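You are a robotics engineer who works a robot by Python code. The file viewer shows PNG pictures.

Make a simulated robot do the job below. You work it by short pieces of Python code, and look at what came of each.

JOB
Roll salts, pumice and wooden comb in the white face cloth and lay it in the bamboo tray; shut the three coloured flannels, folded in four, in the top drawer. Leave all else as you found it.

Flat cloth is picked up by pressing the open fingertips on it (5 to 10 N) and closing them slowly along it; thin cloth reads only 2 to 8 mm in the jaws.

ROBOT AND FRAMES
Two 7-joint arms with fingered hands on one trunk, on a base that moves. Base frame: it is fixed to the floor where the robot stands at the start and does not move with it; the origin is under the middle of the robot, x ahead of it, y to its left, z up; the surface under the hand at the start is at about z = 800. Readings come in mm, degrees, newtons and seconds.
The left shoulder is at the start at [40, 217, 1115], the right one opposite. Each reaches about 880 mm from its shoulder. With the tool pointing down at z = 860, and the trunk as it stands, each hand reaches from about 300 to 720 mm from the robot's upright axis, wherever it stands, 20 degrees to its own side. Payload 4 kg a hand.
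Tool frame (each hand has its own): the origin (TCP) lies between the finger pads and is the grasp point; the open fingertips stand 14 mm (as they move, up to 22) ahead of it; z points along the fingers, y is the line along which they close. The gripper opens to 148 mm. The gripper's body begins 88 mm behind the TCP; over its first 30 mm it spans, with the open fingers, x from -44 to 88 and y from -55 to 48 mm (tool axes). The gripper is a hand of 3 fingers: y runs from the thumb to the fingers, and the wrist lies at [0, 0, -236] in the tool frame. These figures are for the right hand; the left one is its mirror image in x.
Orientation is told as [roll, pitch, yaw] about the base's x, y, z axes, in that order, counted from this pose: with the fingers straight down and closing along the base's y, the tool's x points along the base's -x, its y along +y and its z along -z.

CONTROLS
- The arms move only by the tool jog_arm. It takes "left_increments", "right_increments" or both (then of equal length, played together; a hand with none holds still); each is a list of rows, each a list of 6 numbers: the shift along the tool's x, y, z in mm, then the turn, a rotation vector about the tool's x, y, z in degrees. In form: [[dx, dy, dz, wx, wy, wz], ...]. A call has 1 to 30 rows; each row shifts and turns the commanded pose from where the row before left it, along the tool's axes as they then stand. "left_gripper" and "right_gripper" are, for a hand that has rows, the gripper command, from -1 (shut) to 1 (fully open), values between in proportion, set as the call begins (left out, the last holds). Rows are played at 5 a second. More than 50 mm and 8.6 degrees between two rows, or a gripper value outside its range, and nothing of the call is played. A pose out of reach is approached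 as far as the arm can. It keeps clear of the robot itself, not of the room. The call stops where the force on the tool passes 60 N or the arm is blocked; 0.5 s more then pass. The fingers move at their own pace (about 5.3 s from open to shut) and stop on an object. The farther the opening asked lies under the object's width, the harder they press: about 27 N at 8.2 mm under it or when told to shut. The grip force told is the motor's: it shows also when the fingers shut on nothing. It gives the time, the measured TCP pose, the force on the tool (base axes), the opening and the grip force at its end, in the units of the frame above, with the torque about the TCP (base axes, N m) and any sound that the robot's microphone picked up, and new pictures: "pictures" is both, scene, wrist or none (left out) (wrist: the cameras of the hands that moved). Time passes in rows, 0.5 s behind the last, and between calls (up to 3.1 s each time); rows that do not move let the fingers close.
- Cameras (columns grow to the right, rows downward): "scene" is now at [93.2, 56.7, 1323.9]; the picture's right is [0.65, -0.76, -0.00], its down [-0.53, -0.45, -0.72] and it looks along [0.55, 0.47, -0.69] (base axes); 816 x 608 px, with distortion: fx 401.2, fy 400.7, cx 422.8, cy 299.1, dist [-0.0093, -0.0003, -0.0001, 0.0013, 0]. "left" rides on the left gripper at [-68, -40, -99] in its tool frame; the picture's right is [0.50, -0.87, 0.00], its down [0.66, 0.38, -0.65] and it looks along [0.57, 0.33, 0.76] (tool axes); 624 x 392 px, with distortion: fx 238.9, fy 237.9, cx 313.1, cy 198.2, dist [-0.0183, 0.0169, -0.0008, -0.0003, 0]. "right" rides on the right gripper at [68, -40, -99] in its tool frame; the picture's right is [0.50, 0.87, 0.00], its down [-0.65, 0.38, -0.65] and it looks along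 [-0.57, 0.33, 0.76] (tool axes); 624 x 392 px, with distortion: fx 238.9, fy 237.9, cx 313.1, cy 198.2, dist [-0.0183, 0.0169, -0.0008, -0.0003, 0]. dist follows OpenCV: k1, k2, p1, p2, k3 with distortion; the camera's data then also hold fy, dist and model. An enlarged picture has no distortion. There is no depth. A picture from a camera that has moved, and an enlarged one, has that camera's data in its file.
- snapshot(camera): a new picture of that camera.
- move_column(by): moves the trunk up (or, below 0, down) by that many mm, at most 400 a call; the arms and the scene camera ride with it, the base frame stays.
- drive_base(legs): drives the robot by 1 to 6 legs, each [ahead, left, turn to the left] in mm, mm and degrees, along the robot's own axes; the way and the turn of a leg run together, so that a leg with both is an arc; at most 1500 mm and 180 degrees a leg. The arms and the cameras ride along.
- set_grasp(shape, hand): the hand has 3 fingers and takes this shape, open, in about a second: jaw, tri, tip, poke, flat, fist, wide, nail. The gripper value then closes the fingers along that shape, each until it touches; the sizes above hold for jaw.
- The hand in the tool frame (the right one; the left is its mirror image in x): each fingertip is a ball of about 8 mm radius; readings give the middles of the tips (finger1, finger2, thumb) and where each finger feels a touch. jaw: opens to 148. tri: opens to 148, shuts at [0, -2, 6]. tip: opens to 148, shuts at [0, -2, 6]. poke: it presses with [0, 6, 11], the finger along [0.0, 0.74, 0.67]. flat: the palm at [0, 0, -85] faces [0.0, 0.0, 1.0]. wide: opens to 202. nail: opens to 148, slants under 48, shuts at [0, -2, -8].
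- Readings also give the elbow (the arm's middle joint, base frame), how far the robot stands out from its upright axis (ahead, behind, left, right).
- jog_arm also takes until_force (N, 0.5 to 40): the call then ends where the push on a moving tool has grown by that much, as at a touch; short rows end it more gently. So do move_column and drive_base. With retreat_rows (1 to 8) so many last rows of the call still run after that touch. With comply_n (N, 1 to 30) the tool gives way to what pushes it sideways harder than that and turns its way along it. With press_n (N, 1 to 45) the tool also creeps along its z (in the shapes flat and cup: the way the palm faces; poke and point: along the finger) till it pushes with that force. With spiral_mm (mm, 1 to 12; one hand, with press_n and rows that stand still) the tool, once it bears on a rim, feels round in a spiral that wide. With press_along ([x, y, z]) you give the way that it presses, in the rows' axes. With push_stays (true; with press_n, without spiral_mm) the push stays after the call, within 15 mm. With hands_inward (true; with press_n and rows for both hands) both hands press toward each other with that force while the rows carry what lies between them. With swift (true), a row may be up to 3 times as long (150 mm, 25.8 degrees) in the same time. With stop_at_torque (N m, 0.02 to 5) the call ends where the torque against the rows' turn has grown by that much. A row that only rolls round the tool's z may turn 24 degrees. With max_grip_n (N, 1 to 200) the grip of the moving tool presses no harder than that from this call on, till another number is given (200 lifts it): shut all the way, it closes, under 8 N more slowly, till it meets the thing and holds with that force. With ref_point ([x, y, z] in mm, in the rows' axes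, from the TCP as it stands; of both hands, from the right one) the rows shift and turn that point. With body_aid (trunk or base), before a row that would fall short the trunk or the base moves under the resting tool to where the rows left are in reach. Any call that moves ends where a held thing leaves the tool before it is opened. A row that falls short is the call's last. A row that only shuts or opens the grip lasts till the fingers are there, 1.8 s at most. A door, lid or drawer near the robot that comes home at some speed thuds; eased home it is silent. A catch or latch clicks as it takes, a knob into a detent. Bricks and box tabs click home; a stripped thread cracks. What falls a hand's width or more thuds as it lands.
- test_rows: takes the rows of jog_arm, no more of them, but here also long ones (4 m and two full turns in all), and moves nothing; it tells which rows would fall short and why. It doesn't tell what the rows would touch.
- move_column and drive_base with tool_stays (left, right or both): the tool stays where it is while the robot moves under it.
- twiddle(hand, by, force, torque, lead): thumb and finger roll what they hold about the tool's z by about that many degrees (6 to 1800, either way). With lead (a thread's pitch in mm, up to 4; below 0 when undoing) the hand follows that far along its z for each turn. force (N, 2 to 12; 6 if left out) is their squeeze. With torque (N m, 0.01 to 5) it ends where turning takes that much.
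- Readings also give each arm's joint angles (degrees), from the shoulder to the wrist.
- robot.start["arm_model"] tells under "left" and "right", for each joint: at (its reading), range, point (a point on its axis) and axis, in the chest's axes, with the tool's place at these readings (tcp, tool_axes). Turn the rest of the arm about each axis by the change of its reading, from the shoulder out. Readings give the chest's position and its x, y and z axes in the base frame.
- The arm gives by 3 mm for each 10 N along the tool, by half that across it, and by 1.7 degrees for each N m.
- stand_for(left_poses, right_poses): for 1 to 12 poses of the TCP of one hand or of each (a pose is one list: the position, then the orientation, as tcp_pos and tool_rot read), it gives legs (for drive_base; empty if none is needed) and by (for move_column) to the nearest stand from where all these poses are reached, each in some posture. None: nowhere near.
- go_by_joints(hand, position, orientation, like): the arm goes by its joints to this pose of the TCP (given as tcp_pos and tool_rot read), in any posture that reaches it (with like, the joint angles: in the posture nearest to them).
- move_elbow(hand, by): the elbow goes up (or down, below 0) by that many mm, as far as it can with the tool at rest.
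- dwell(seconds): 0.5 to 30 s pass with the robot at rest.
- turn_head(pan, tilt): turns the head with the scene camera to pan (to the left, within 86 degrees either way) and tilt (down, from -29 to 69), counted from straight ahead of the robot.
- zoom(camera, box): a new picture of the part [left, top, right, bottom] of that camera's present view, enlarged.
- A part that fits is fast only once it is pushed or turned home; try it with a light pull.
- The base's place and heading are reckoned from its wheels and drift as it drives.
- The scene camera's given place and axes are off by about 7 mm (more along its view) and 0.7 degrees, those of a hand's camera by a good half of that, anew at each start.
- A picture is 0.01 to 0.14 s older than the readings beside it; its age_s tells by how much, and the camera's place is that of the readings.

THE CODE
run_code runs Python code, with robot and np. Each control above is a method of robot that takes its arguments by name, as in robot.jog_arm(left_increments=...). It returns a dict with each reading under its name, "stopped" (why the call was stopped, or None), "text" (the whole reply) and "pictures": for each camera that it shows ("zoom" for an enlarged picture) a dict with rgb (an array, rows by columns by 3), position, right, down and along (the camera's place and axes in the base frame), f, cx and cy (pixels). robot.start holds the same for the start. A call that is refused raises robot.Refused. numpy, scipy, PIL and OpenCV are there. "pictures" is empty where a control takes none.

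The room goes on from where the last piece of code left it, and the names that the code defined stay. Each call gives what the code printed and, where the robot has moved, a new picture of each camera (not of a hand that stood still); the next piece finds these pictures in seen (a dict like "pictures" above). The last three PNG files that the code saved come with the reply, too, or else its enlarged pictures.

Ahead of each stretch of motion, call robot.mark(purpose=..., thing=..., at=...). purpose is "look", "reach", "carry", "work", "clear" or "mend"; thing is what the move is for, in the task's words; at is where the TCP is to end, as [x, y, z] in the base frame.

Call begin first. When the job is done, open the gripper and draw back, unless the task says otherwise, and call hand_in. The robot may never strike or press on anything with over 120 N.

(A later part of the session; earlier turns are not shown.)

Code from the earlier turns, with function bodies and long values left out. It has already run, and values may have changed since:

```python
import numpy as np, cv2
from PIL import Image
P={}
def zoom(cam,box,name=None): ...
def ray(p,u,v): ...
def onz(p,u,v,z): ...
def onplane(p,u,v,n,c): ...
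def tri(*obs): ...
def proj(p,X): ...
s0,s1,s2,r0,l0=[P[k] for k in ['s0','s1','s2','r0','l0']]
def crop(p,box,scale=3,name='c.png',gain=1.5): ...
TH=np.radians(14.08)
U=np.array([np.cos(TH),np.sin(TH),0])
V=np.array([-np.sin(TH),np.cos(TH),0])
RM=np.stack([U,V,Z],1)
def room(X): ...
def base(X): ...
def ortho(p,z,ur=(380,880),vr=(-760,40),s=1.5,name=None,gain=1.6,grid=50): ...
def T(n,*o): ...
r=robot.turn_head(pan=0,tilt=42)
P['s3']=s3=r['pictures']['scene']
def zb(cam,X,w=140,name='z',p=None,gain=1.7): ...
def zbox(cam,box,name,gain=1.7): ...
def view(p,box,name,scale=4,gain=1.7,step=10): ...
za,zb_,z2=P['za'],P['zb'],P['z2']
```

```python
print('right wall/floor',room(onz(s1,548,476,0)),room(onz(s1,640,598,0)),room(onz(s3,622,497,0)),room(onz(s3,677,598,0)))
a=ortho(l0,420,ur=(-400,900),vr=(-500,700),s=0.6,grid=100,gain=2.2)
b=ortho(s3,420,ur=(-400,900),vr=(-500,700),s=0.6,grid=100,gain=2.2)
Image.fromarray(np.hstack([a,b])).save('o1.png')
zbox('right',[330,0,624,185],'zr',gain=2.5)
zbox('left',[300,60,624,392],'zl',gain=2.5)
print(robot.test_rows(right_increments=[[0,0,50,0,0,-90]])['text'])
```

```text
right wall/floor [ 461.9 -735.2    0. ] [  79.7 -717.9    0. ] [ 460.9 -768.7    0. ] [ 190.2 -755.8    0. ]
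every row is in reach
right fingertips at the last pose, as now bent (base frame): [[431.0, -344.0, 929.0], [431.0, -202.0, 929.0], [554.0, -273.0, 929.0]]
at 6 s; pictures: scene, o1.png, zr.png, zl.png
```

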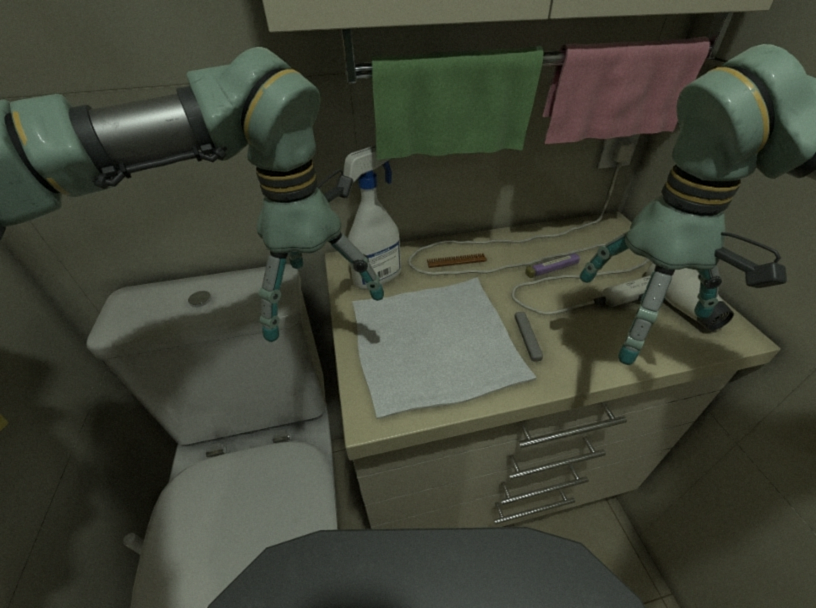

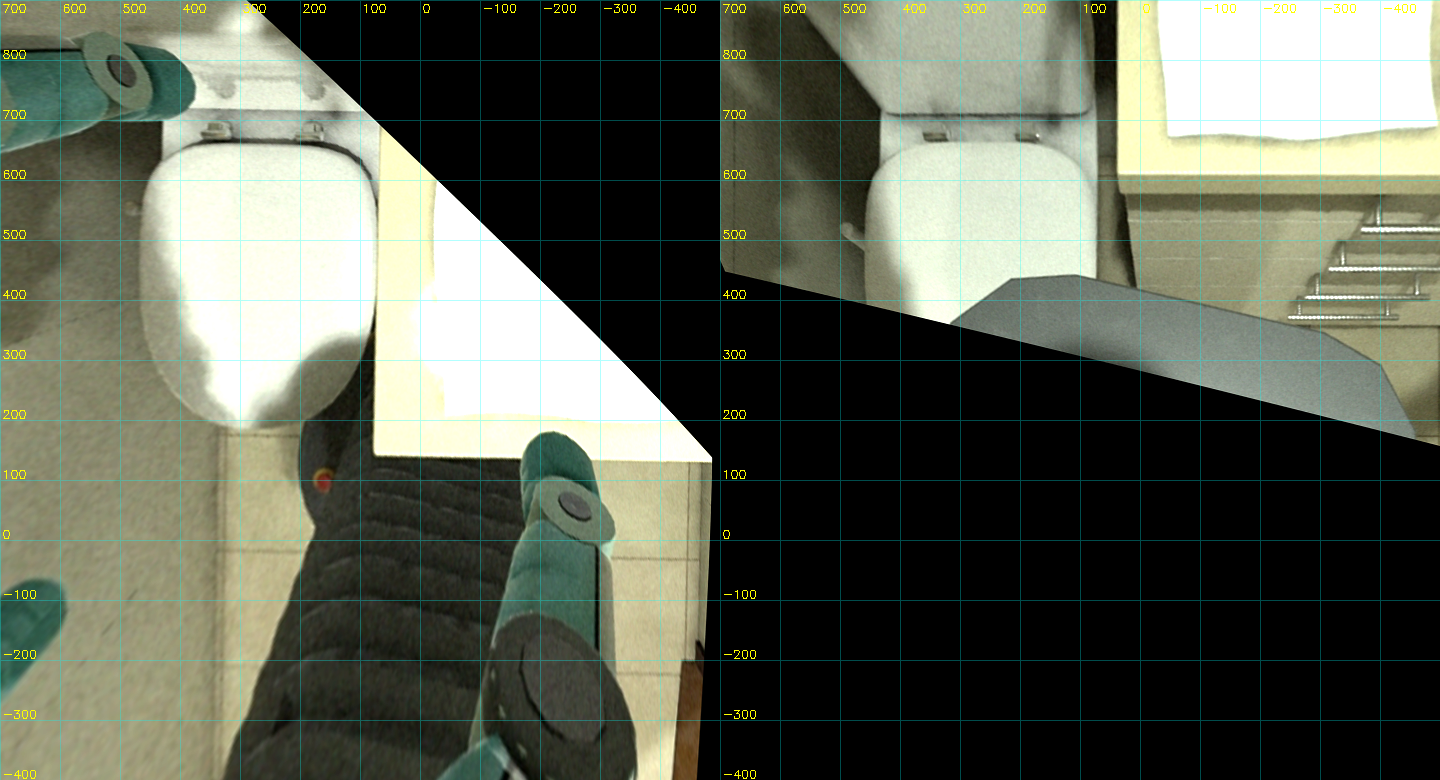

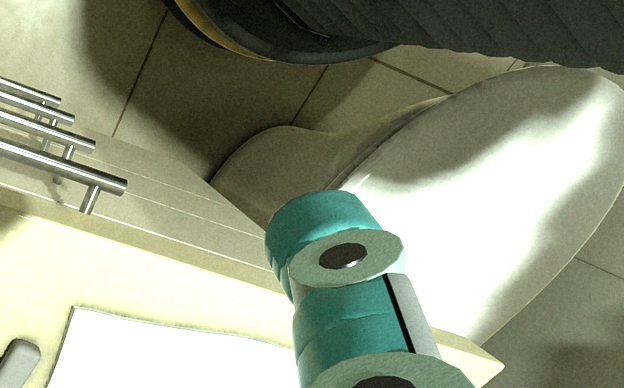

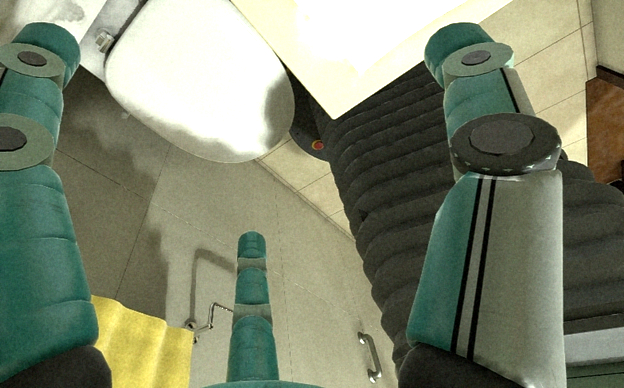

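```python
from scipy.spatial.transform import Rotation as Rot, Slerp
from scipy.interpolate import PchipInterpolator
from scipy.optimize import least_squares
R0=np.diag([-1.,1,-1])
def rpy2R(r): return Rot.from_euler('xyz',r,degrees=True).as_matrix()@R0
def R2rpy(R): return Rot.from_matrix(R@R0.T).as_euler('xyz',degrees=True)
def Rr(yaw,tilt=0,side=0):
    # room orientation: yaw about the vertical, then fingers tilted toward +U by tilt, toward +V by side
    return RM@Rot.from_euler('x',side,degrees=True).as_matrix()@Rot.from_euler('y',-tilt,degrees=True).as_matrix()@Rot.from_euler('z',yaw,degrees=True).as_matrix()@R0
ST={'r':r}
def upd(r):
    ST['r']=r;return r
def cur(h):
    r=ST['r'];return np.array(r[h+'_tcp_pos'],float),rpy2R(r[h+'_tool_rot'])
AM=robot.start['arm_model']
def fk(h,q,chest,CA):
    m=AM[h];Rc=np.eye(3);t=np.zeros(3);pts=[];ax=[]
    for i in range(7):
        p=np.array(m['point'][i]);a=np.array(m['axis'][i]);a=a/np.linalg.norm(a)
        pts.append(Rc@p+t);ax.append(Rc@a)
        Ri=Rot.from_rotvec(a*np.radians(q[i]-m['at'][i])).as_matrix()
        t=t+Rc@(p-Ri@p);Rc=Rc@Ri
    tcp=Rc@np.array(m['tcp'])+t;Rt=Rc@np.array(m['tool_axes']).T
    C=np.array(CA).T
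    return C@tcp+chest,C@Rt,np.array(pts)@C.T+chest,np.array(ax)@C.T
def chest_of(r=None):
    r=r or ST['r'];return np.array(r['chest position'],float),np.array(r['chest axes'],float)
def chest_at(u,v,hd,z=1114.3):
    a=np.radians(hd)+TH;CA=np.array([[np.cos(a),np.sin(a),0],[-np.sin(a),np.cos(a),0],[0,0,1]])
    return base([u,v,z])+6*CA[0],CA
def ik(h,p,R,q0,ch,it=40):
    q=np.array(q0,float);rg=np.array(AM[h]['range'])
    for _ in range(it):
        t,Rt,pts,ax=fk(h,q,*ch)
        e=np.r_[p-t,Rot.from_matrix(R@Rt.T).as_rotvec()*200]
        if np.linalg.norm(e)<0.3:break
        J=np.vstack([np.cross(ax,t-pts).T,ax.T*200])
        dq=J.T@np.linalg.solve(J@J.T+25*np.eye(6),e)
        dq=np.degrees(dq);dq*=min(1,10/np.abs(dq).max())
        q=np.clip(q+dq,rg[:,0],rg[:,1])
    return q,np.linalg.norm(e),pts
def status(r=None,hs=('left','right')):
    r=r or ST['r']
    print('t',r['clock'],'stopped:',r['stopped'])
    for h in hs:
        R=rpy2R(r[h+'_tool_rot'])
        print(h,'tcp',room(r[h+'_tcp_pos']),'z',np.round(room(R[:,2]),2).tolist(),'y',np.round(room(R[:,1]),2).tolist(),'F',room(r[h+'_contact_force']),'w',r[h+'_gripper_width'],'gf',r[h+'_finger_force'],'elb',room(r[h+'_elbow']),'q',np.array(r[h+'_joint angles']).round(0))
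    x,y,hd=r['robot x, y, heading'];print('robot',room([x,y,0])[:2],'hd',round(hd-np.degrees(TH),1),'chest z',r['chest position'][2],'out',r['stands out'])
    for l in r['text'].split('\n'):
        if any(k in l.lower() for k in('sound','touch','short','note','heard','left the')): print('  >',l)
status()
print(fk('right',r['right_joint angles'],*chest_of())[0],r['right_tcp_pos'])
z4=P['z4']
for n,uv in dict(shelf_bl=(62,186),).items(): print(n,room(onplane(z4,*uv,V,587)))
zsh=room(onplane(z4,62,186,V,587))[2]
print('shelf fl',room(onz(z4,155,331,zsh)),'front',room(onz(z4,680,226,zsh)))
for dz in (30,35,40):
  print([room(onz(z4,*uv,zsh+dz)) for uv in [(120,135),(205,238),(580,68),(738,135)]])
print('tray bottom near',room(onz(z4,207,290,zsh)))
```

```text
t 5.8 stopped: None
left tcp [541.    9.2 975.4] z [-0.0, 0.0, -1.0] y [0.24, 0.97, -0.0] F [0.2 0.3 0.1] w 147.8 gf 0.1 elb [ 441.9  273.7 1195. ] q [ 104.   30.  -94.   92. -115.  113.  -65.]
right tcp [ 392.3 -380.6  983.6] z [-0.0, 0.0, -1.0] y [0.24, 0.97, 0.0] F [ 0.   0.2 -0.1] w 147.8 gf 0.0 elb [ 166.5 -536.6 1153. ] q [  97.   50.  -80.  105. -128.  130.   99.]
robot [-0.2  3.9] hd -14.1 chest z 1114.3 out [620.0, 280.0, 440.0, 550.0]
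[ 468.1 -273.   986.7] [473.1, -273.7, 983.6]
shelf_bl [ 185.5  587.  1089.7]
shelf fl [ 184.   415.7 1089.7] front [ 507.1  408.8 1089.7]
[array([ 223.6,  583.2, 1119.7]), array([ 221. ,  443.1, 1119.7]), array([ 579.6,  582.3, 1119.7]), array([ 580.8,  447.7, 1119.7])]
[array([ 219.8,  571.7, 1124.7]), array([ 217.3,  434.8, 1124.7]), array([ 567.7,  570.8, 1124.7]), array([ 568.8,  439.3, 1124.7])]
[array([ 216.1,  560.2, 1129.7]), array([ 213.5,  426.5, 1129.7]), array([ 555.7,  559.4, 1129.7]), array([ 556.9,  430.9, 1129.7])]
tray bottom near [ 222.4  441.2 1089.7]
at 6 s; pictures: none, as the robot has not moved
```

```python
def leg_to(u,v,hd):
    x,y,h=ST['r']['robot x, y, heading']
    d=base([u,v,0])[:2]-np.array([x,y]);dth=np.radians(hd)+TH-np.radians(h)
    a=np.radians(h)+dth/2
    c,s=np.cos(a),np.sin(a)
    l=np.array([c*d[0]+s*d[1],-s*d[0]+c*d[1]])/np.sinc(dth/2/np.pi)
    return [float(l[0]),float(l[1]),float(np.degrees(dth))]
ch=chest_at(90,-130,10)
qr=r['right_joint angles'];ql=r['left_joint angles']
for n,p,R in [('pum',[538,-326,815],Rr(-9)),('place',[540,-165,820],Rr(90)),('salts',[710,-465,815],Rr(99)),('comb',[785,-270,814],Rr(88))]:
    qr,e,pts=ik('right',base(p),R,qr,ch,100);print(n,qr.round(0),round(e,1),room(pts[3]))
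leg=leg_to(88,-130,10);print(leg)
robot.mark(purpose="reach",thing="pumice",at=base([601,-318,983]).tolist())
r=upd(robot.drive_base(legs=[leg]));status()
r=upd(robot.turn_head(pan=-14,tilt=48));P['s4']=s4=r['pictures']['scene']
```

```text
pum [  69.   57.  -76.  121. -139.  114.  134.] 0.0 [ 428.  -582.7 1041.6]
place [  84.   32.  -93.  112. -130.  104.   59.] 0.1 [ 516.2 -442.4 1079. ]
salts [  88.   53. -100.   71. -116.   94.  -10.] 0.0 [ 453.9 -564.  1102.7]
comb [  86.   21.  -98.   41. -115.   98.    2.] 0.0 [ 530.5 -378.8 1088.8]
[93.56293590641876, -131.5995060946234, 24.080000000000002]
t 7.9 stopped: None
left tcp [581.3  96.1 975. ] z [-0.0, 0.0, -1.0] y [-0.17, 0.98, 0.0] F [-0.4  0.1 -0.2] w 147.8 gf 0.1 elb [ 381.7  297.1 1195. ] q [ 104.   30.  -94.   92. -115.  113.  -65.]
right tcp [ 604.2 -320.6  982.6] z [-0.0, 0.0, -1.0] y [-0.17, 0.99, 0.0] F [-0.7  0.8  0.2] w 147.8 gf 0.0 elb [ 461.1 -553.8 1152. ] q [  97.   50.  -80.  105. -128.  130.   99.]
robot [  87.3 -135.4] hd 9.6 chest z 1114.3 out [620.0, 280.0, 440.0, 550.0]
at 9 s; pictures: scene, right, left
```

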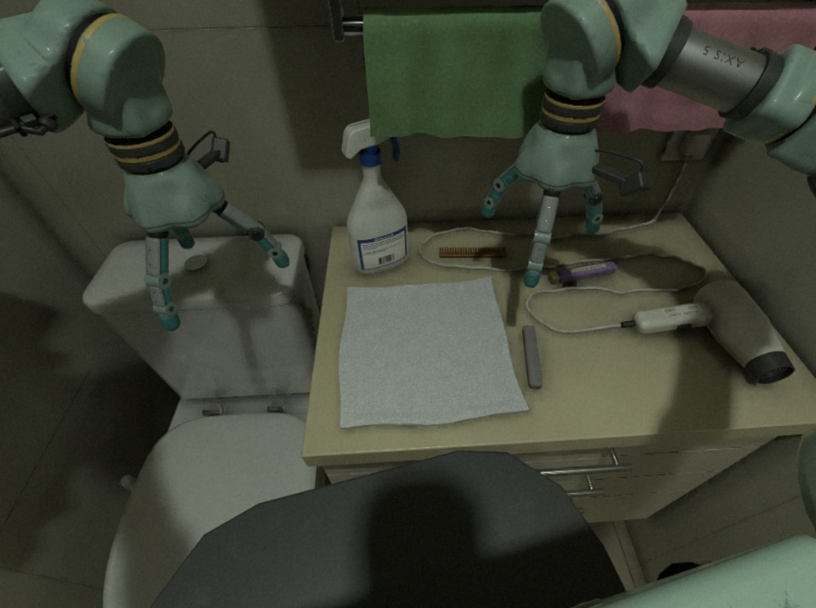

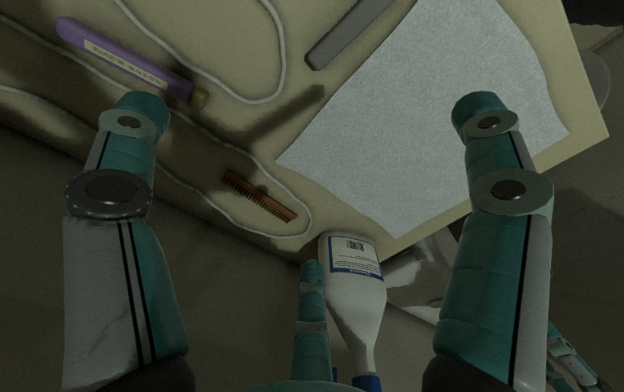

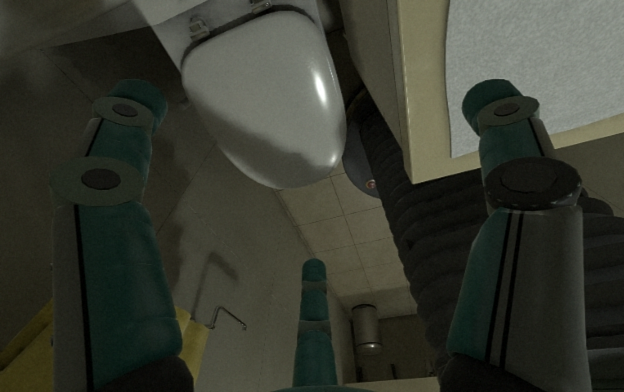

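```python
P['r1']=r1=seen['right'];P['l1']=l1=seen['left'];P['s4']=s4=seen['scene']
REC={}
REC['r0']=robot.start;REC['r1']=ST['r']
ortho(s4,800,name='o1.png');ortho(r1,800,name='o2.png');ortho(l1,800,name='o3.png')
```

```text
at 9 s; pictures: o1.png, o2.png, o3.png
```

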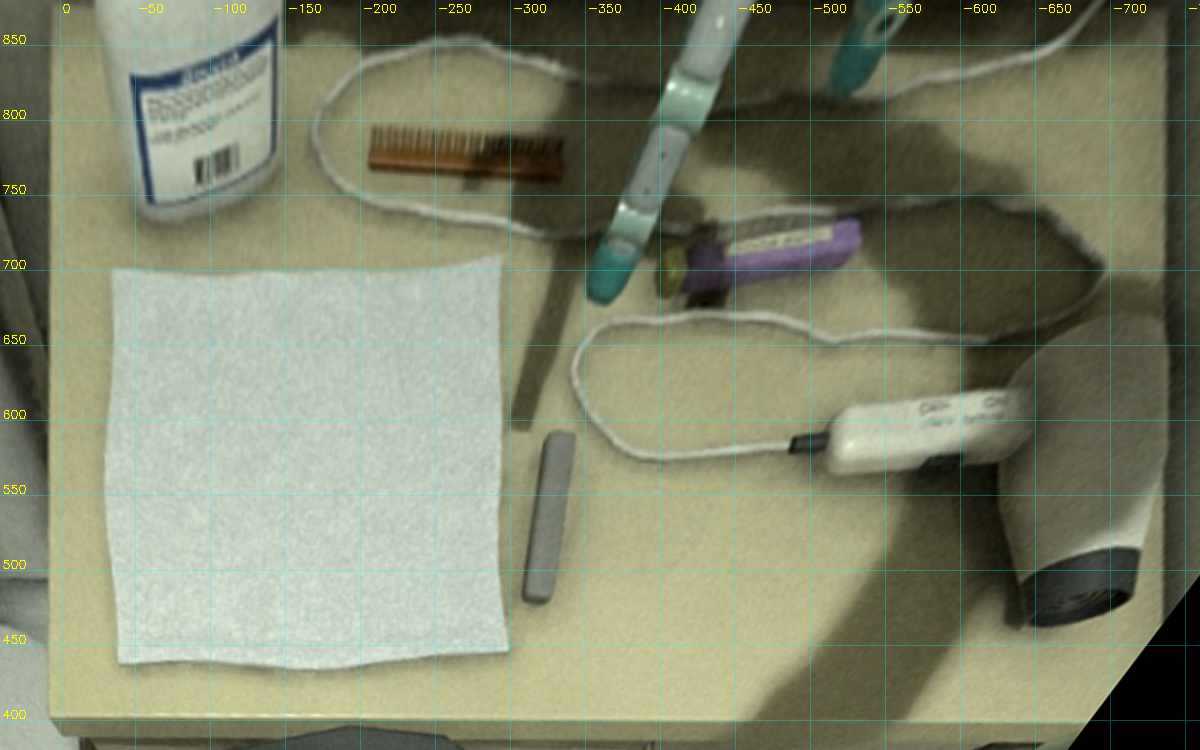

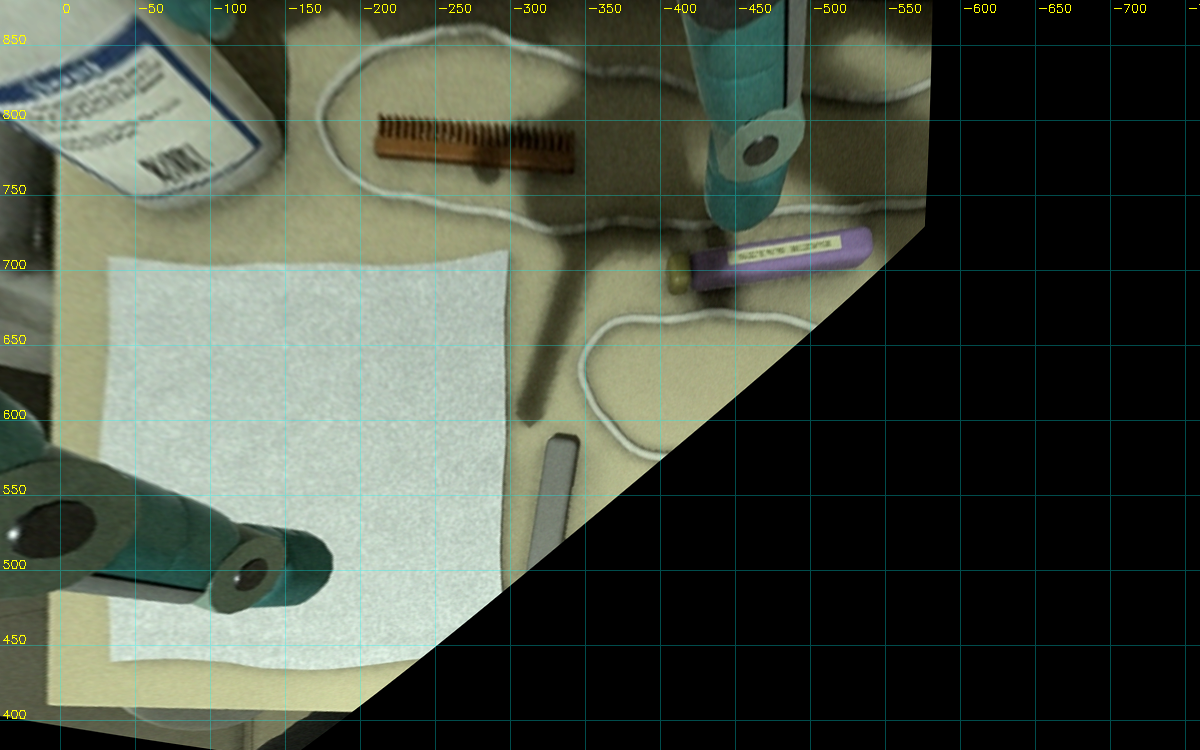

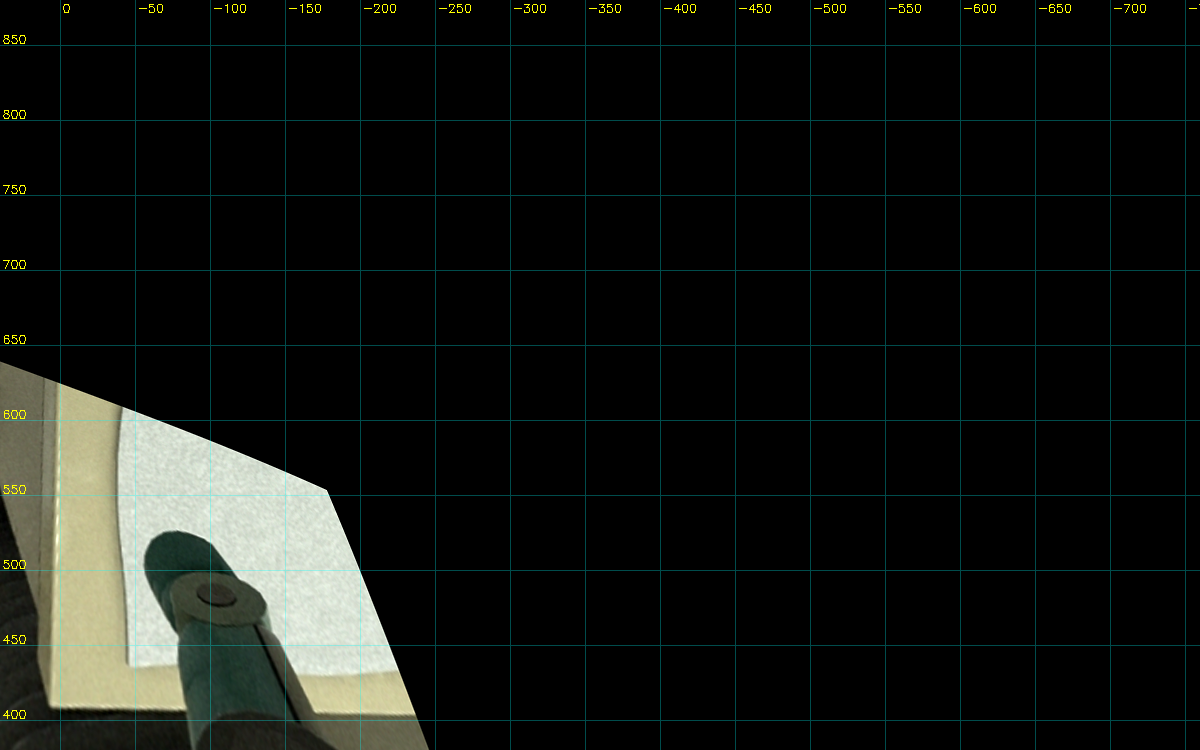

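```python
CAL={c:np.zeros(6) for c in('scene','left','right')}
def cal(p,cam,c=None):
    c=CAL[cam] if c is None else c
    M=np.stack([p['right'],p['down'],p['along']],1).astype(float)
    q=dict(p);q['position']=np.array(p['position'])+M@c[:3]
    M2=M@Rot.from_rotvec(np.radians(c[3:])).as_matrix()
    q['right'],q['down'],q['along']=M2.T
    return q
camof=lambda n:{'s':'scene','r':'right','l':'left'}[n[0]]
F={'A':dict(s1=(111,271),s0=(110,262),r0=(106,248),s4=(113,269),r1=(108,257)),
'B':dict(s1=(502,253),s0=(502,246),s4=(502,255),r1=(509,250)),
'C':dict(s1=(509,650),s0=(510,644),r0=(511,647),s4=(508,651)),
'D':dict(s1=(119,665),s0=(118,660),s4=(119,663),r1=(111,661),l1=(129,665)),
'E':dict(s1=(47,716),s0=(44,711),r0=(50,707),s4=(49,716),r1=(48,705),l1=(51,706)),
'F':dict(s1=(314,133),s0=(314,125),r0=(323,111),s4=(316,132),r1=(321,120)),
'G':dict(s1=(574,372),r0=(585,358),s4=(574,373),r1=(582,371)),
'H':dict(s1=(367,168),s0=(366,161),r0=(374,152),s4=(369,169),r1=(375,157)),
'I':dict(s1=(561,183),s0=(563,176),r0=(573,168),s4=(563,182),r1=(573,174))}
OBS=[]
for f,d in F.items():
    for n,(x,y) in d.items():
        OBS.append((f,n,proj(P[n],base([880-y/1.5,40-x/1.5,800]))[0]))
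OBS+=[('D','l0',np.array([408,123.])),('E','l0',np.array([386,162.]))]
FZ=dict(A=2.5,B=2.5,C=2.5,D=2.5,E=0,F=3,G=3,H=1,I=1)
names=list(F)
def resid(x):
    c={'scene':x[:6],'right':x[6:12],'left':x[12:18]};dr=x[18:21];z0=x[21]
    pts={f:np.array([x[22+2*i],x[23+2*i],800+z0+FZ[f]]) for i,f in enumerate(names)}
    out=[]
    for f,n,uv in OBS:
        X=base(pts[f])
        if n in('s0','s1','r0','l0'):
            X=Rot.from_euler('z',dr[2],degrees=True).apply(X)+[dr[0],dr[1],0]
        out+=list((proj(cal(P[n],camof(n),c[camof(n)]),X)[0]-uv)/0.8)
    out+=list(x[:6]/[4,4,6,.45,.45,.45])+list(x[6:12]/[2.5,2.5,3.5,.27,.27,.27])+list(x[12:18]/[2.5,2.5,3.5,.27,.27,.27])+list(dr/[2,2,.2])+[z0/2]
    return np.array(out)
x0=np.r_[np.zeros(22),np.array([[880-F[f]['s4'][1]/1.5,40-F[f]['s4'][0]/1.5] for f in names]).ravel()]
so=least_squares(resid,x0);x=so.x
np.set_printoptions(precision=2)
print(x[:22]);print(dict(zip(names,x[22:].reshape(-1,2).round(1).tolist())));print(np.sqrt(np.mean(so.fun**2)))
CAL={'scene':x[:6],'right':x[6:12],'left':x[12:18]}
np.set_printoptions(precision=1)
q=zbox('scene',[500,240,640,400],'zq');q2=robot.zoom(camera='right',box=[30,0,400,232])['pictures']['zoom']
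ortho(cal(q,'scene'),809,ur=(460,760),vr=(-560,-280),s=3,name='o1.png',grid=20)
ortho(cal(q2,'right'),809,ur=(560,860),vr=(-560,-180),s=3,name='o2.png',grid=20)
```

```text
[ 0.4  -0.89 -2.59  0.1   0.35  0.61  0.28 -1.32  1.01  0.26  0.29  0.02 -1.73  1.    1.11 -0.14 -0.07 -0.05 -0.3  -1.27  0.13  0.41]
{'A': [702.3, -39.3], 'B': [708.3, -300.1], 'C': [444.1, -301.2], 'D': [437.9, -41.3], 'E': [406.7, 7.6], 'F': [791.8, -177.1], 'G': [629.1, -348.1], 'H': [769.0, -211.6], 'I': [757.7, -341.9]}
0.5364388262710379
at 9 s; pictures: zq.png, o1.png, o2.png
```

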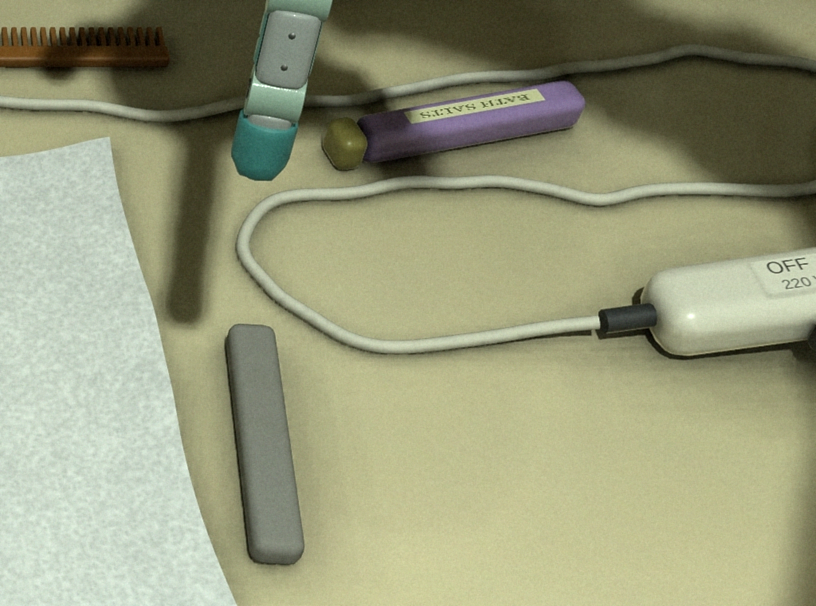

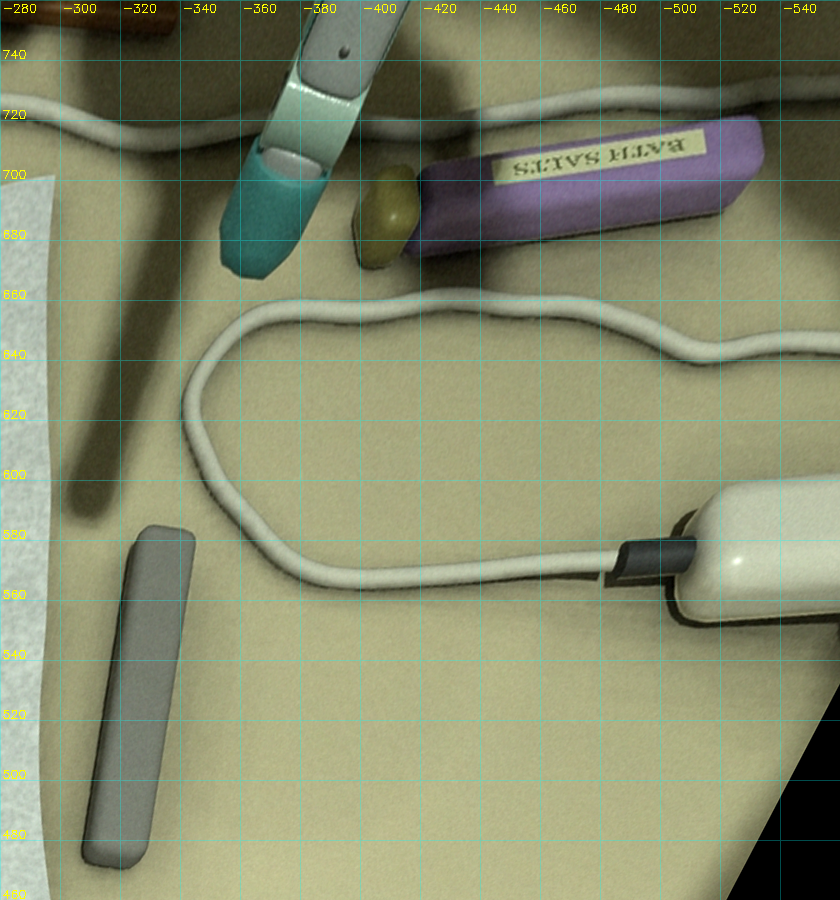

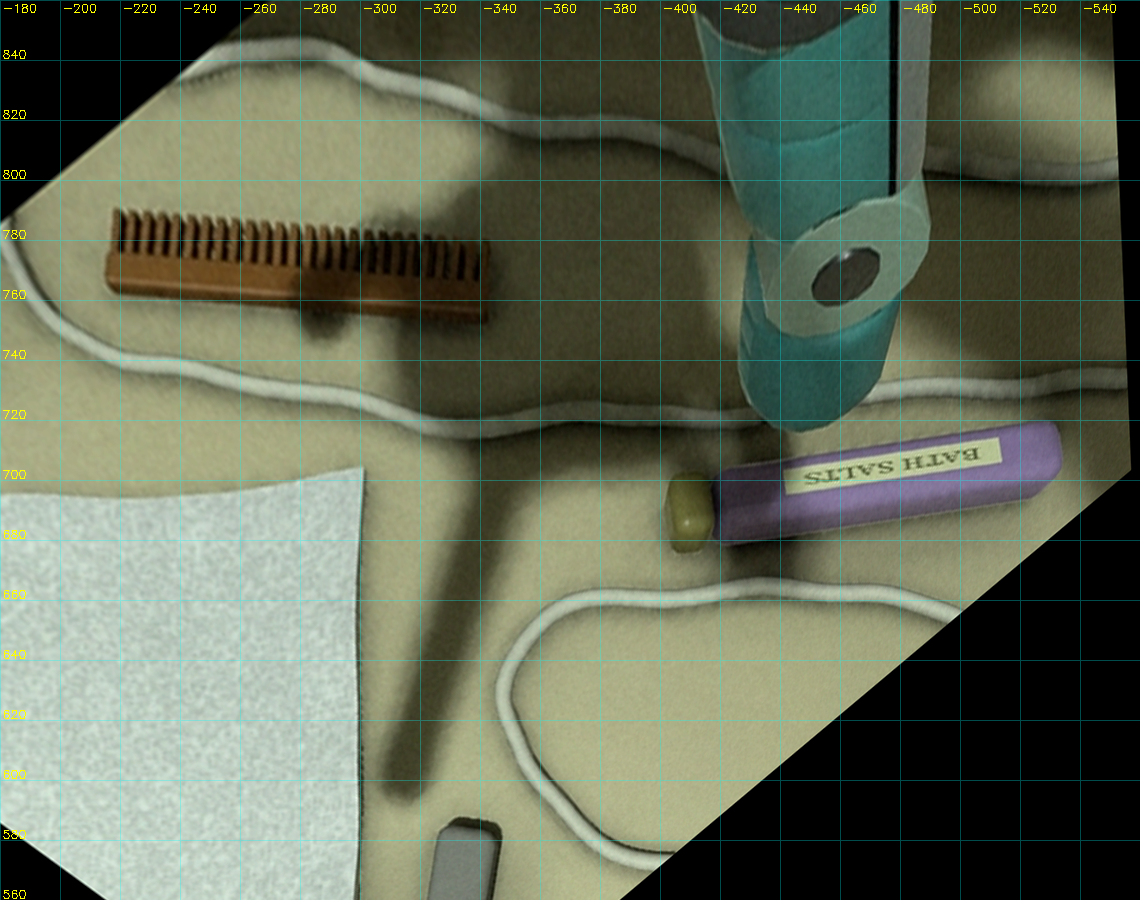

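```python
def G(w): return float(np.clip(w/74-1,-1,1))
def plan(paths,vmax=32,wmax=7.0,nmin=1,n=None,ease=0.25):
    # paths: {hand:[(room pos,R base),...]} equal number of waypoints
    hs=list(paths);K=len(paths[hs[0]])
    W={h:[cur(h)]+[(base(p),R) for p,R in paths[h]] for h in hs}
    for h in hs:
        for i in range(1,K+1):
            if W[h][i][1] is None: W[h][i]=(W[h][i][0],W[h][i-1][1])
    c=[0]
    for i in range(K):
        c.append(c[-1]+max(1e-3,*[max(np.linalg.norm(W[h][i+1][0]-W[h][i][0])/vmax,np.degrees(Rot.from_matrix(W[h][i+1][1]@W[h][i][1].T).magnitude())/wmax) for h in hs]))
    c=np.array(c)
    N=n or max(nmin,int(np.ceil(c[-1]*1.12+1)))
    while True:
        t=(np.arange(N)+0.5)/N
        v=np.minimum(1,np.minimum(t,1-t)*N/2.0+0.15)
        s=np.r_[0,np.cumsum(v)];s=np.clip(s/s[-1]*c[-1],0,c[-1])
        rows={};poses={};ok=True
        for h in hs:
            pp=PchipInterpolator(c,np.array([room(w[0]) for w in W[h]]))(s);pp=base(pp)
            RR=Slerp(c,Rot.from_matrix(np.array([w[1] for w in W[h]])))(s).as_matrix()
            rr=[]
            for i in range(N):
                d=RR[i].T@(pp[i+1]-pp[i]);w=np.degrees(Rot.from_matrix(RR[i].T@RR[i+1]).as_rotvec())
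                if np.linalg.norm(d)>48 or np.linalg.norm(w)>8.4: ok=False
                rr.append(np.r_[d,w].round(3).tolist())
            rows[h]=rr;poses[h]=list(zip(pp,RR))
        if ok: return rows,poses
        N+=1
def test(paths,**k):
    rows,poses=plan(paths,**k)
    N=len(next(iter(rows.values())))
    if N>30: rows,poses=plan(paths,n=30)
    if len(next(iter(rows.values())))<=30:
        print(N,'rows;',robot.test_rows(**{h+'_increments':v for h,v in rows.items()})['text'].split('fingertips at')[0])
    for h in poses:
        q=ST['r'][h+'_joint angles'];E=[];Q=[];em=0
        for p,R in poses[h][1:]:
            q,e,pts=ik(h,p,R,q,chest_of());E.append(room(pts[3]));Q.append(q);em=max(em,e)
        E=np.array(E);Q=np.array(Q)
        print(h,'model: err',round(em,1),'elbow min',E.min(0),'max',E.max(0),'q end',q.round(0))
def go(paths,grip=None,pics=None,vmax=32,wmax=7.0,nmin=1,n=None,hold=0,quiet=False,**kw):
    rows,_=plan(paths,vmax,wmax,nmin,n)
    for h in rows: rows[h]+=[[0.]*6]*hold
    N=len(next(iter(rows.values())))
    nc=int(np.ceil(N/30));per=int(np.ceil(N/nc))
    for a in range(0,N,per):
        args={h+'_increments':v[a:a+per] for h,v in rows.items()}
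        if grip and a==0:
            for h,w in grip.items(): args[h+'_gripper']=G(w)
        if pics and a+per>=N: args['pictures']=pics
        r=upd(robot.jog_arm(**args,**kw))
        if r['stopped']: break
    if not quiet: status(r,list(rows))
    return r
def still(grip,n=3,quiet=False,**kw):
    args={}
    for h,w in grip.items():
        args[h+'_increments']=[[0.]*6]*n
        if w is not None: args[h+'_gripper']=G(w)
    r=upd(robot.jog_arm(**args,**kw))
    if not quiet: status(r,list(grip))
    return r
def mark(purpose,thing,at): robot.mark(purpose=purpose,thing=thing,at=base(at).round(1).tolist())
def tips(h):
    p,R=cur(h);return room(np.array(ST['r'][h+'_fingertips'])@R.T+p)
Rp=Rr(-9);yp=room(Rp[:,1])
pum=np.array([529,-327.5,0])+6.5*yp
path={'right':[(pum+[0,0,850],Rp)]}
test(path)
mark('reach','pumice',pum+[0,0,817])
r=go(path,grip={'right':50},n=15)
print(r['right_fingertips']);print(tips('right'))
```

```text
7 rows; every row is in reach
right 
right model: err 0.2 elbow min [ 434.4 -582.2 1057.9] max [ 461.1 -554.8 1144.2] q end [  74.   56.  -74.  124. -137.  119.  135.]
t 13.1 stopped: None
right tcp [ 529.2 -321.2  850.7] z [-0.0, 0.0, -1.0] y [0.16, 0.99, 0.0] F [-0.3  0.6 -0.4] w 48.7 gf 0.1 elb [ 433.  -583.9 1059. ] q [  74.   56.  -74.  125. -137.  119.  135.]
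robot [  87.3 -135.4] hd 9.6 chest z 1114.3 out [620.0, 280.0, 440.0, 580.0]
[[29.1, 17.0, 5.9], [-28.8, 17.1, 6.1], [-0.2, -32.9, 6.2]]
[[ 503.1 -299.8  844.9]
 [ 560.3 -308.8  844.5]
 [ 524.1 -353.7  844.4]]
at 13 s; pictures: scene, right
```

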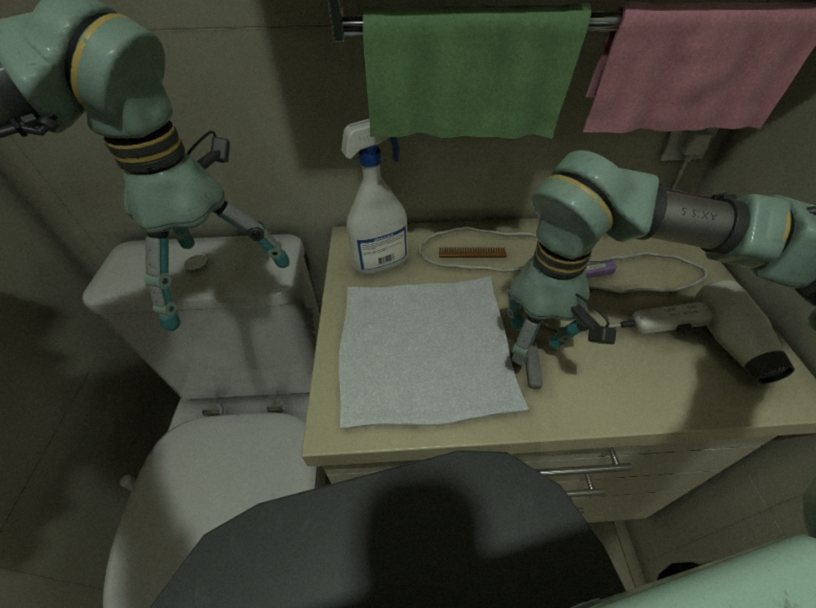

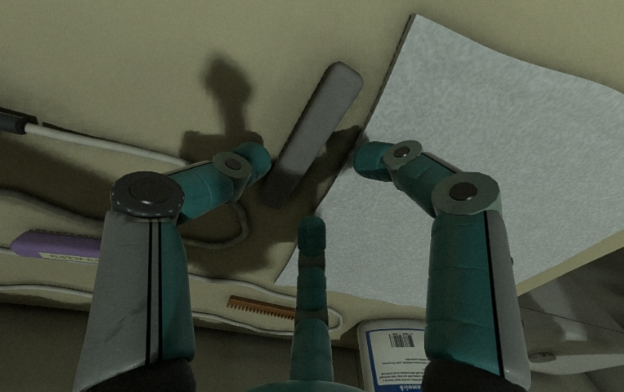

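```python
def tv(cam,z,ur,vr,s=3,name='o1.png',marks=(),p=None,zoomed=True,grid=20,gain=1.6):
    if p is None:
        p=robot.snapshot(camera=cam)['pictures'][cam]
        if zoomed:
            C=base([[u,v,z] for u in ur for v in vr])
            ok=((C-p['position'])@p['along']>20).all()
            if ok:
                uv=proj(p,C);H,W=p['rgb'].shape[:2]
                l,t=np.clip(uv.min(0)-3,0,[W-20,H-20]);rr,b=np.clip(uv.max(0)+3,20,[W,H])
                w=max(rr-l,(b-t)*W/H);h=w*H/W
                if w<0.8*W:
                    cx=np.clip((l+rr)/2,w/2,W-w/2);cy=np.clip((t+b)/2,h/2,H-h/2)
                    p=robot.zoom(camera=cam,box=[int(cx-w/2),int(cy-h/2),int(cx+w/2),int(cy+h/2)])['pictures']['zoom']
    p=cal(p,cam)
    im=ortho(p,z,ur=ur,vr=vr,s=s,grid=grid,gain=gain)
    for m in marks:
        cv2.circle(im,(int((vr[1]-m[1])*s),int((ur[1]-m[0])*s)),int(8*s),(255,0,0),1)
    Image.fromarray(im).save(name);return p
tv('right',810,(440,620),(-400,-240),s=4,marks=tips('right'))
```

```text
at 13 s; pictures: o1.png
```

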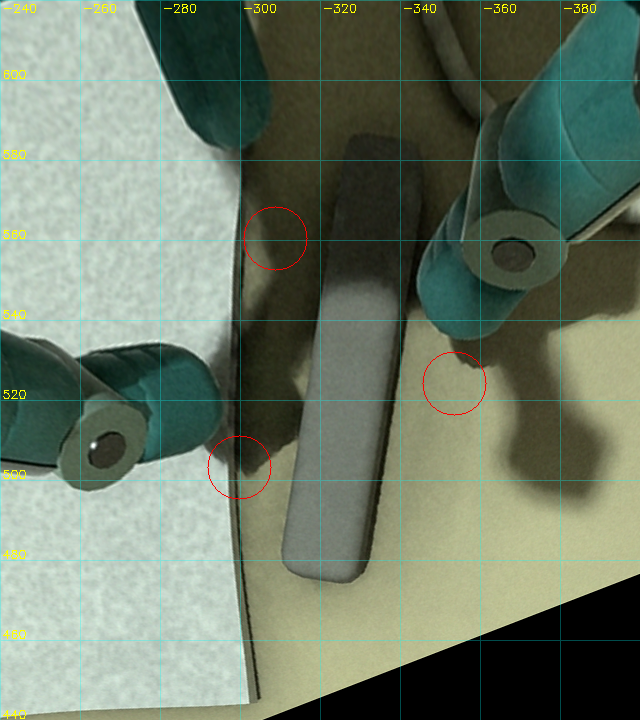

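```python
pum=np.array([530,-328.5,0])+5.5*yp
mark('reach','pumice',pum+[0,0,814.5])
r=go({'right':[(pum+[0,0,822],Rp),(pum+[0,0,811],Rp)]},grip={'right':42},vmax=5,until_force=3)
print(r['text'][:300]);print(tips('right'))
```

```text
t 15.8 stopped: stopped in row 10 (right hand): the force on the tool changed by as much as was asked; the commanded pose now lies on the row's line, as far along as the tool got
right tcp [ 530.7 -323.1  815. ] z [0.0, -0.01, -1.0] y [0.16, 0.99, -0.01] F [-0.   1.   0.7] w 42.4 gf 0.0 elb [ 427.9 -583.6 1040. ] q [  69.   56.  -75.  124. -140.  116.  136.]
robot [  87.3 -135.4] hd 9.6 chest z 1114.3 out [620.0, 280.0, 440.0, 570.0]
  > right_touch: [[23.9, 15.7, 14.5], [-22.7, 17.3, 14.9], -]
clock: 15.8
left_tcp_pos: [539.6, 235.0, 975.2]
left_tool_rot: [0.0, 0.2, 24.1]
left_contact_force: [0.0, -0.2, 0.0]
left_ft_torque: [0.04, 0.01, 0.0]
left_gripper_width: 147.8
left_finger_force: 0.1
left_shape: jaw
left_fingertips: [[-70.9, 41.4, 6.1], [71.0, 40.6, 5.6], [0.3, -82.2, 6.2]]
left_joi
[[ 508.4 -305.7  808.4]
 [ 558.4 -311.7  809.2]
 [ 526.6 -351.5  809.3]]
at 16 s; pictures: scene, right
```

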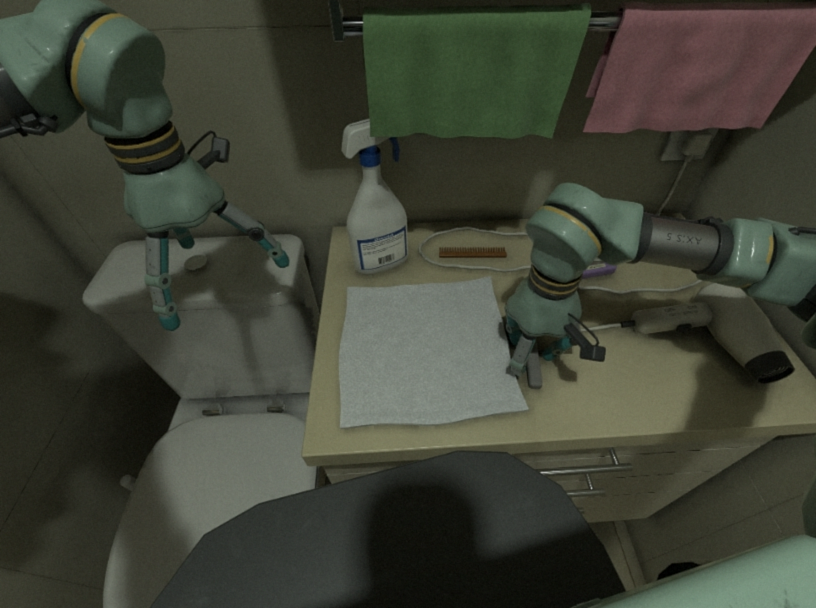

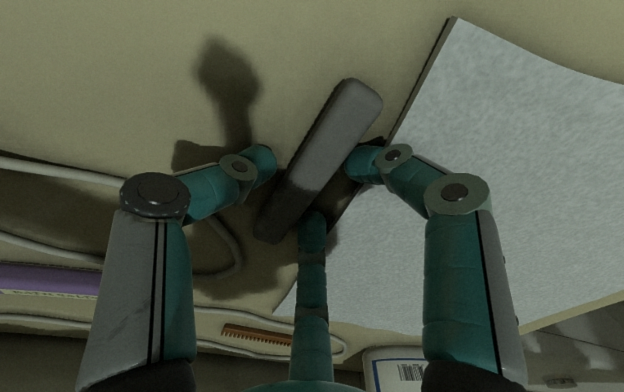

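```python
r=still({'right':0},n=6,max_grip_n=10)
print(r['right_fingertips'],r.get('right_touch'));print(tips('right'))
```

```text
t 18.3 stopped: None
right tcp [ 530.9 -322.6  815.4] z [0.0, -0.01, -1.0] y [0.16, 0.99, -0.01] F [-0.2  0.6 -0.4] w 24.5 gf 9.8 elb [ 429.1 -582.9 1040. ] q [  69.   56.  -75.  124. -140.  116.  136.]
robot [  87.3 -135.4] hd 9.6 chest z 1114.3 out [620.0, 280.0, 440.0, 570.0]
  > right_touch: [[7.0, 2.7, 3.8], [-10.7, 2.6, 3.0], [0.0, -17.1, 4.8]]
[[7.0, 8.5, 3.3], [-9.9, 9.4, 2.6], [-0.8, -22.0, 5.9]] [[7.0, 2.7, 3.8], [-10.7, 2.6, 3.0], [0.0, -17.1, 4.8]]
[[ 525.3 -313.2  812. ]
 [ 542.1 -314.9  812.8]
 [ 528.2 -344.5  809.6]]
at 18 s; pictures: scene, right
```

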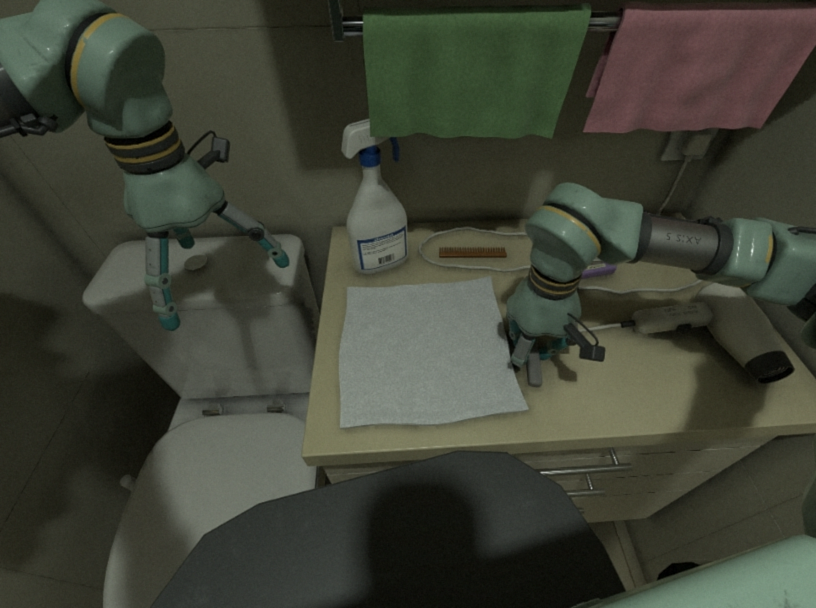

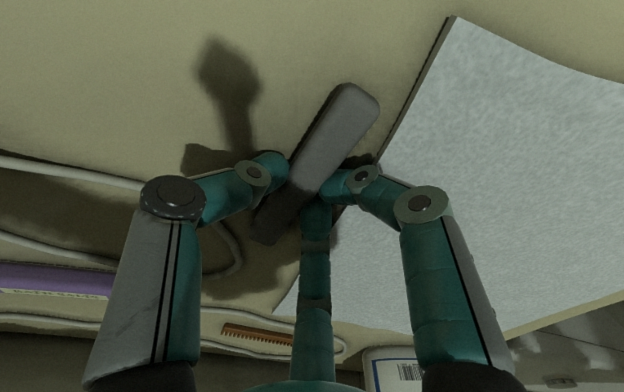

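```python
Ry=Rr(90)
p0=room(cur('right')[0])
path={'right':[(p0+[0,0,25],Rp),([533,-240,860],Rr(45)),([534,-170,838],Ry),([534,-170,819.5],Ry)]}
test(path,vmax=20)
mark('carry','pumice',[534,-170,819.5])
r=go(path,vmax=20,pics='both')
print(r['right_fingertips'])
```

```text
20 rows; every row is in reach
right 
right model: err 0.2 elbow min [ 430.7 -582.9 1043.5] max [ 514.8 -447.9 1087.5] q end [  83.   32.  -93.  114. -131.  105.   59.]
t 22.8 stopped: None
right tcp [ 533.2 -169.1  825.3] z [-0.0, 0.01, -1.0] y [-1.0, -0.0, 0.0] F [-0.8  0.5  9.9] w 24.7 gf 10.0 elb [ 513.8 -450.5 1078. ] q [  84.   32.  -92.  115. -131.  106.   59.]
robot [  87.3 -135.4] hd 9.6 chest z 1114.4 out [620.0, 280.0, 440.0, 450.0]
  > right_touch: [[6.4, 4.5, 10.1], [-9.8, 5.2, 9.7], [0.3, -15.0, 6.4]]
[[7.0, 8.5, 3.3], [-10.5, 9.2, 2.3], [0.3, -20.0, 4.2]]
at 23 s; pictures: scene, right
```

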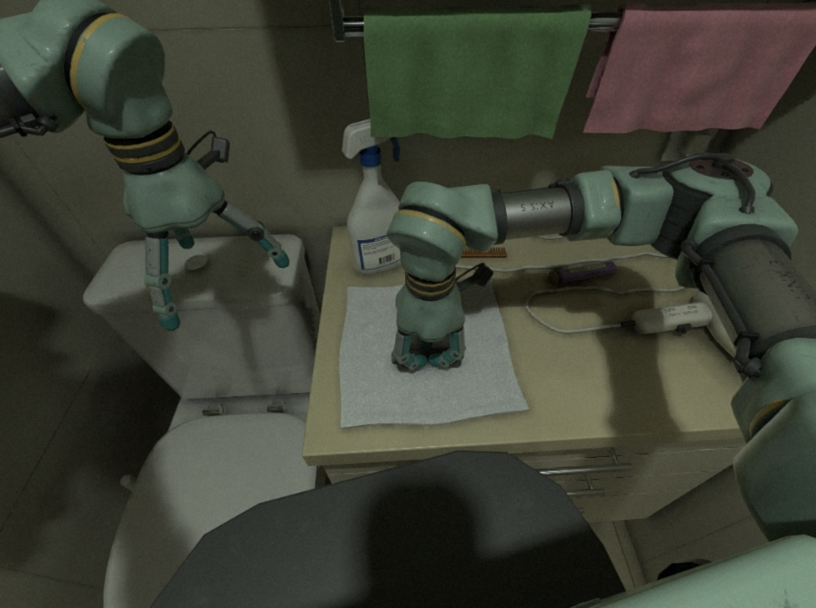

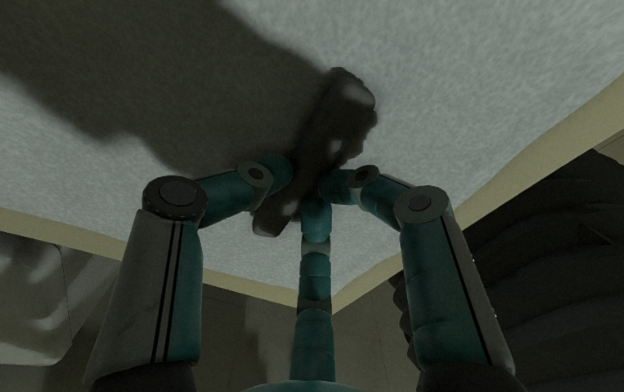

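```python
zbox('right',[210,50,430,260],'zr',gain=2.8)
zbox('scene',[370,310,490,400],'zq',gain=2.2)
```

```text
at 23 s; pictures: zr.png, zq.png
```

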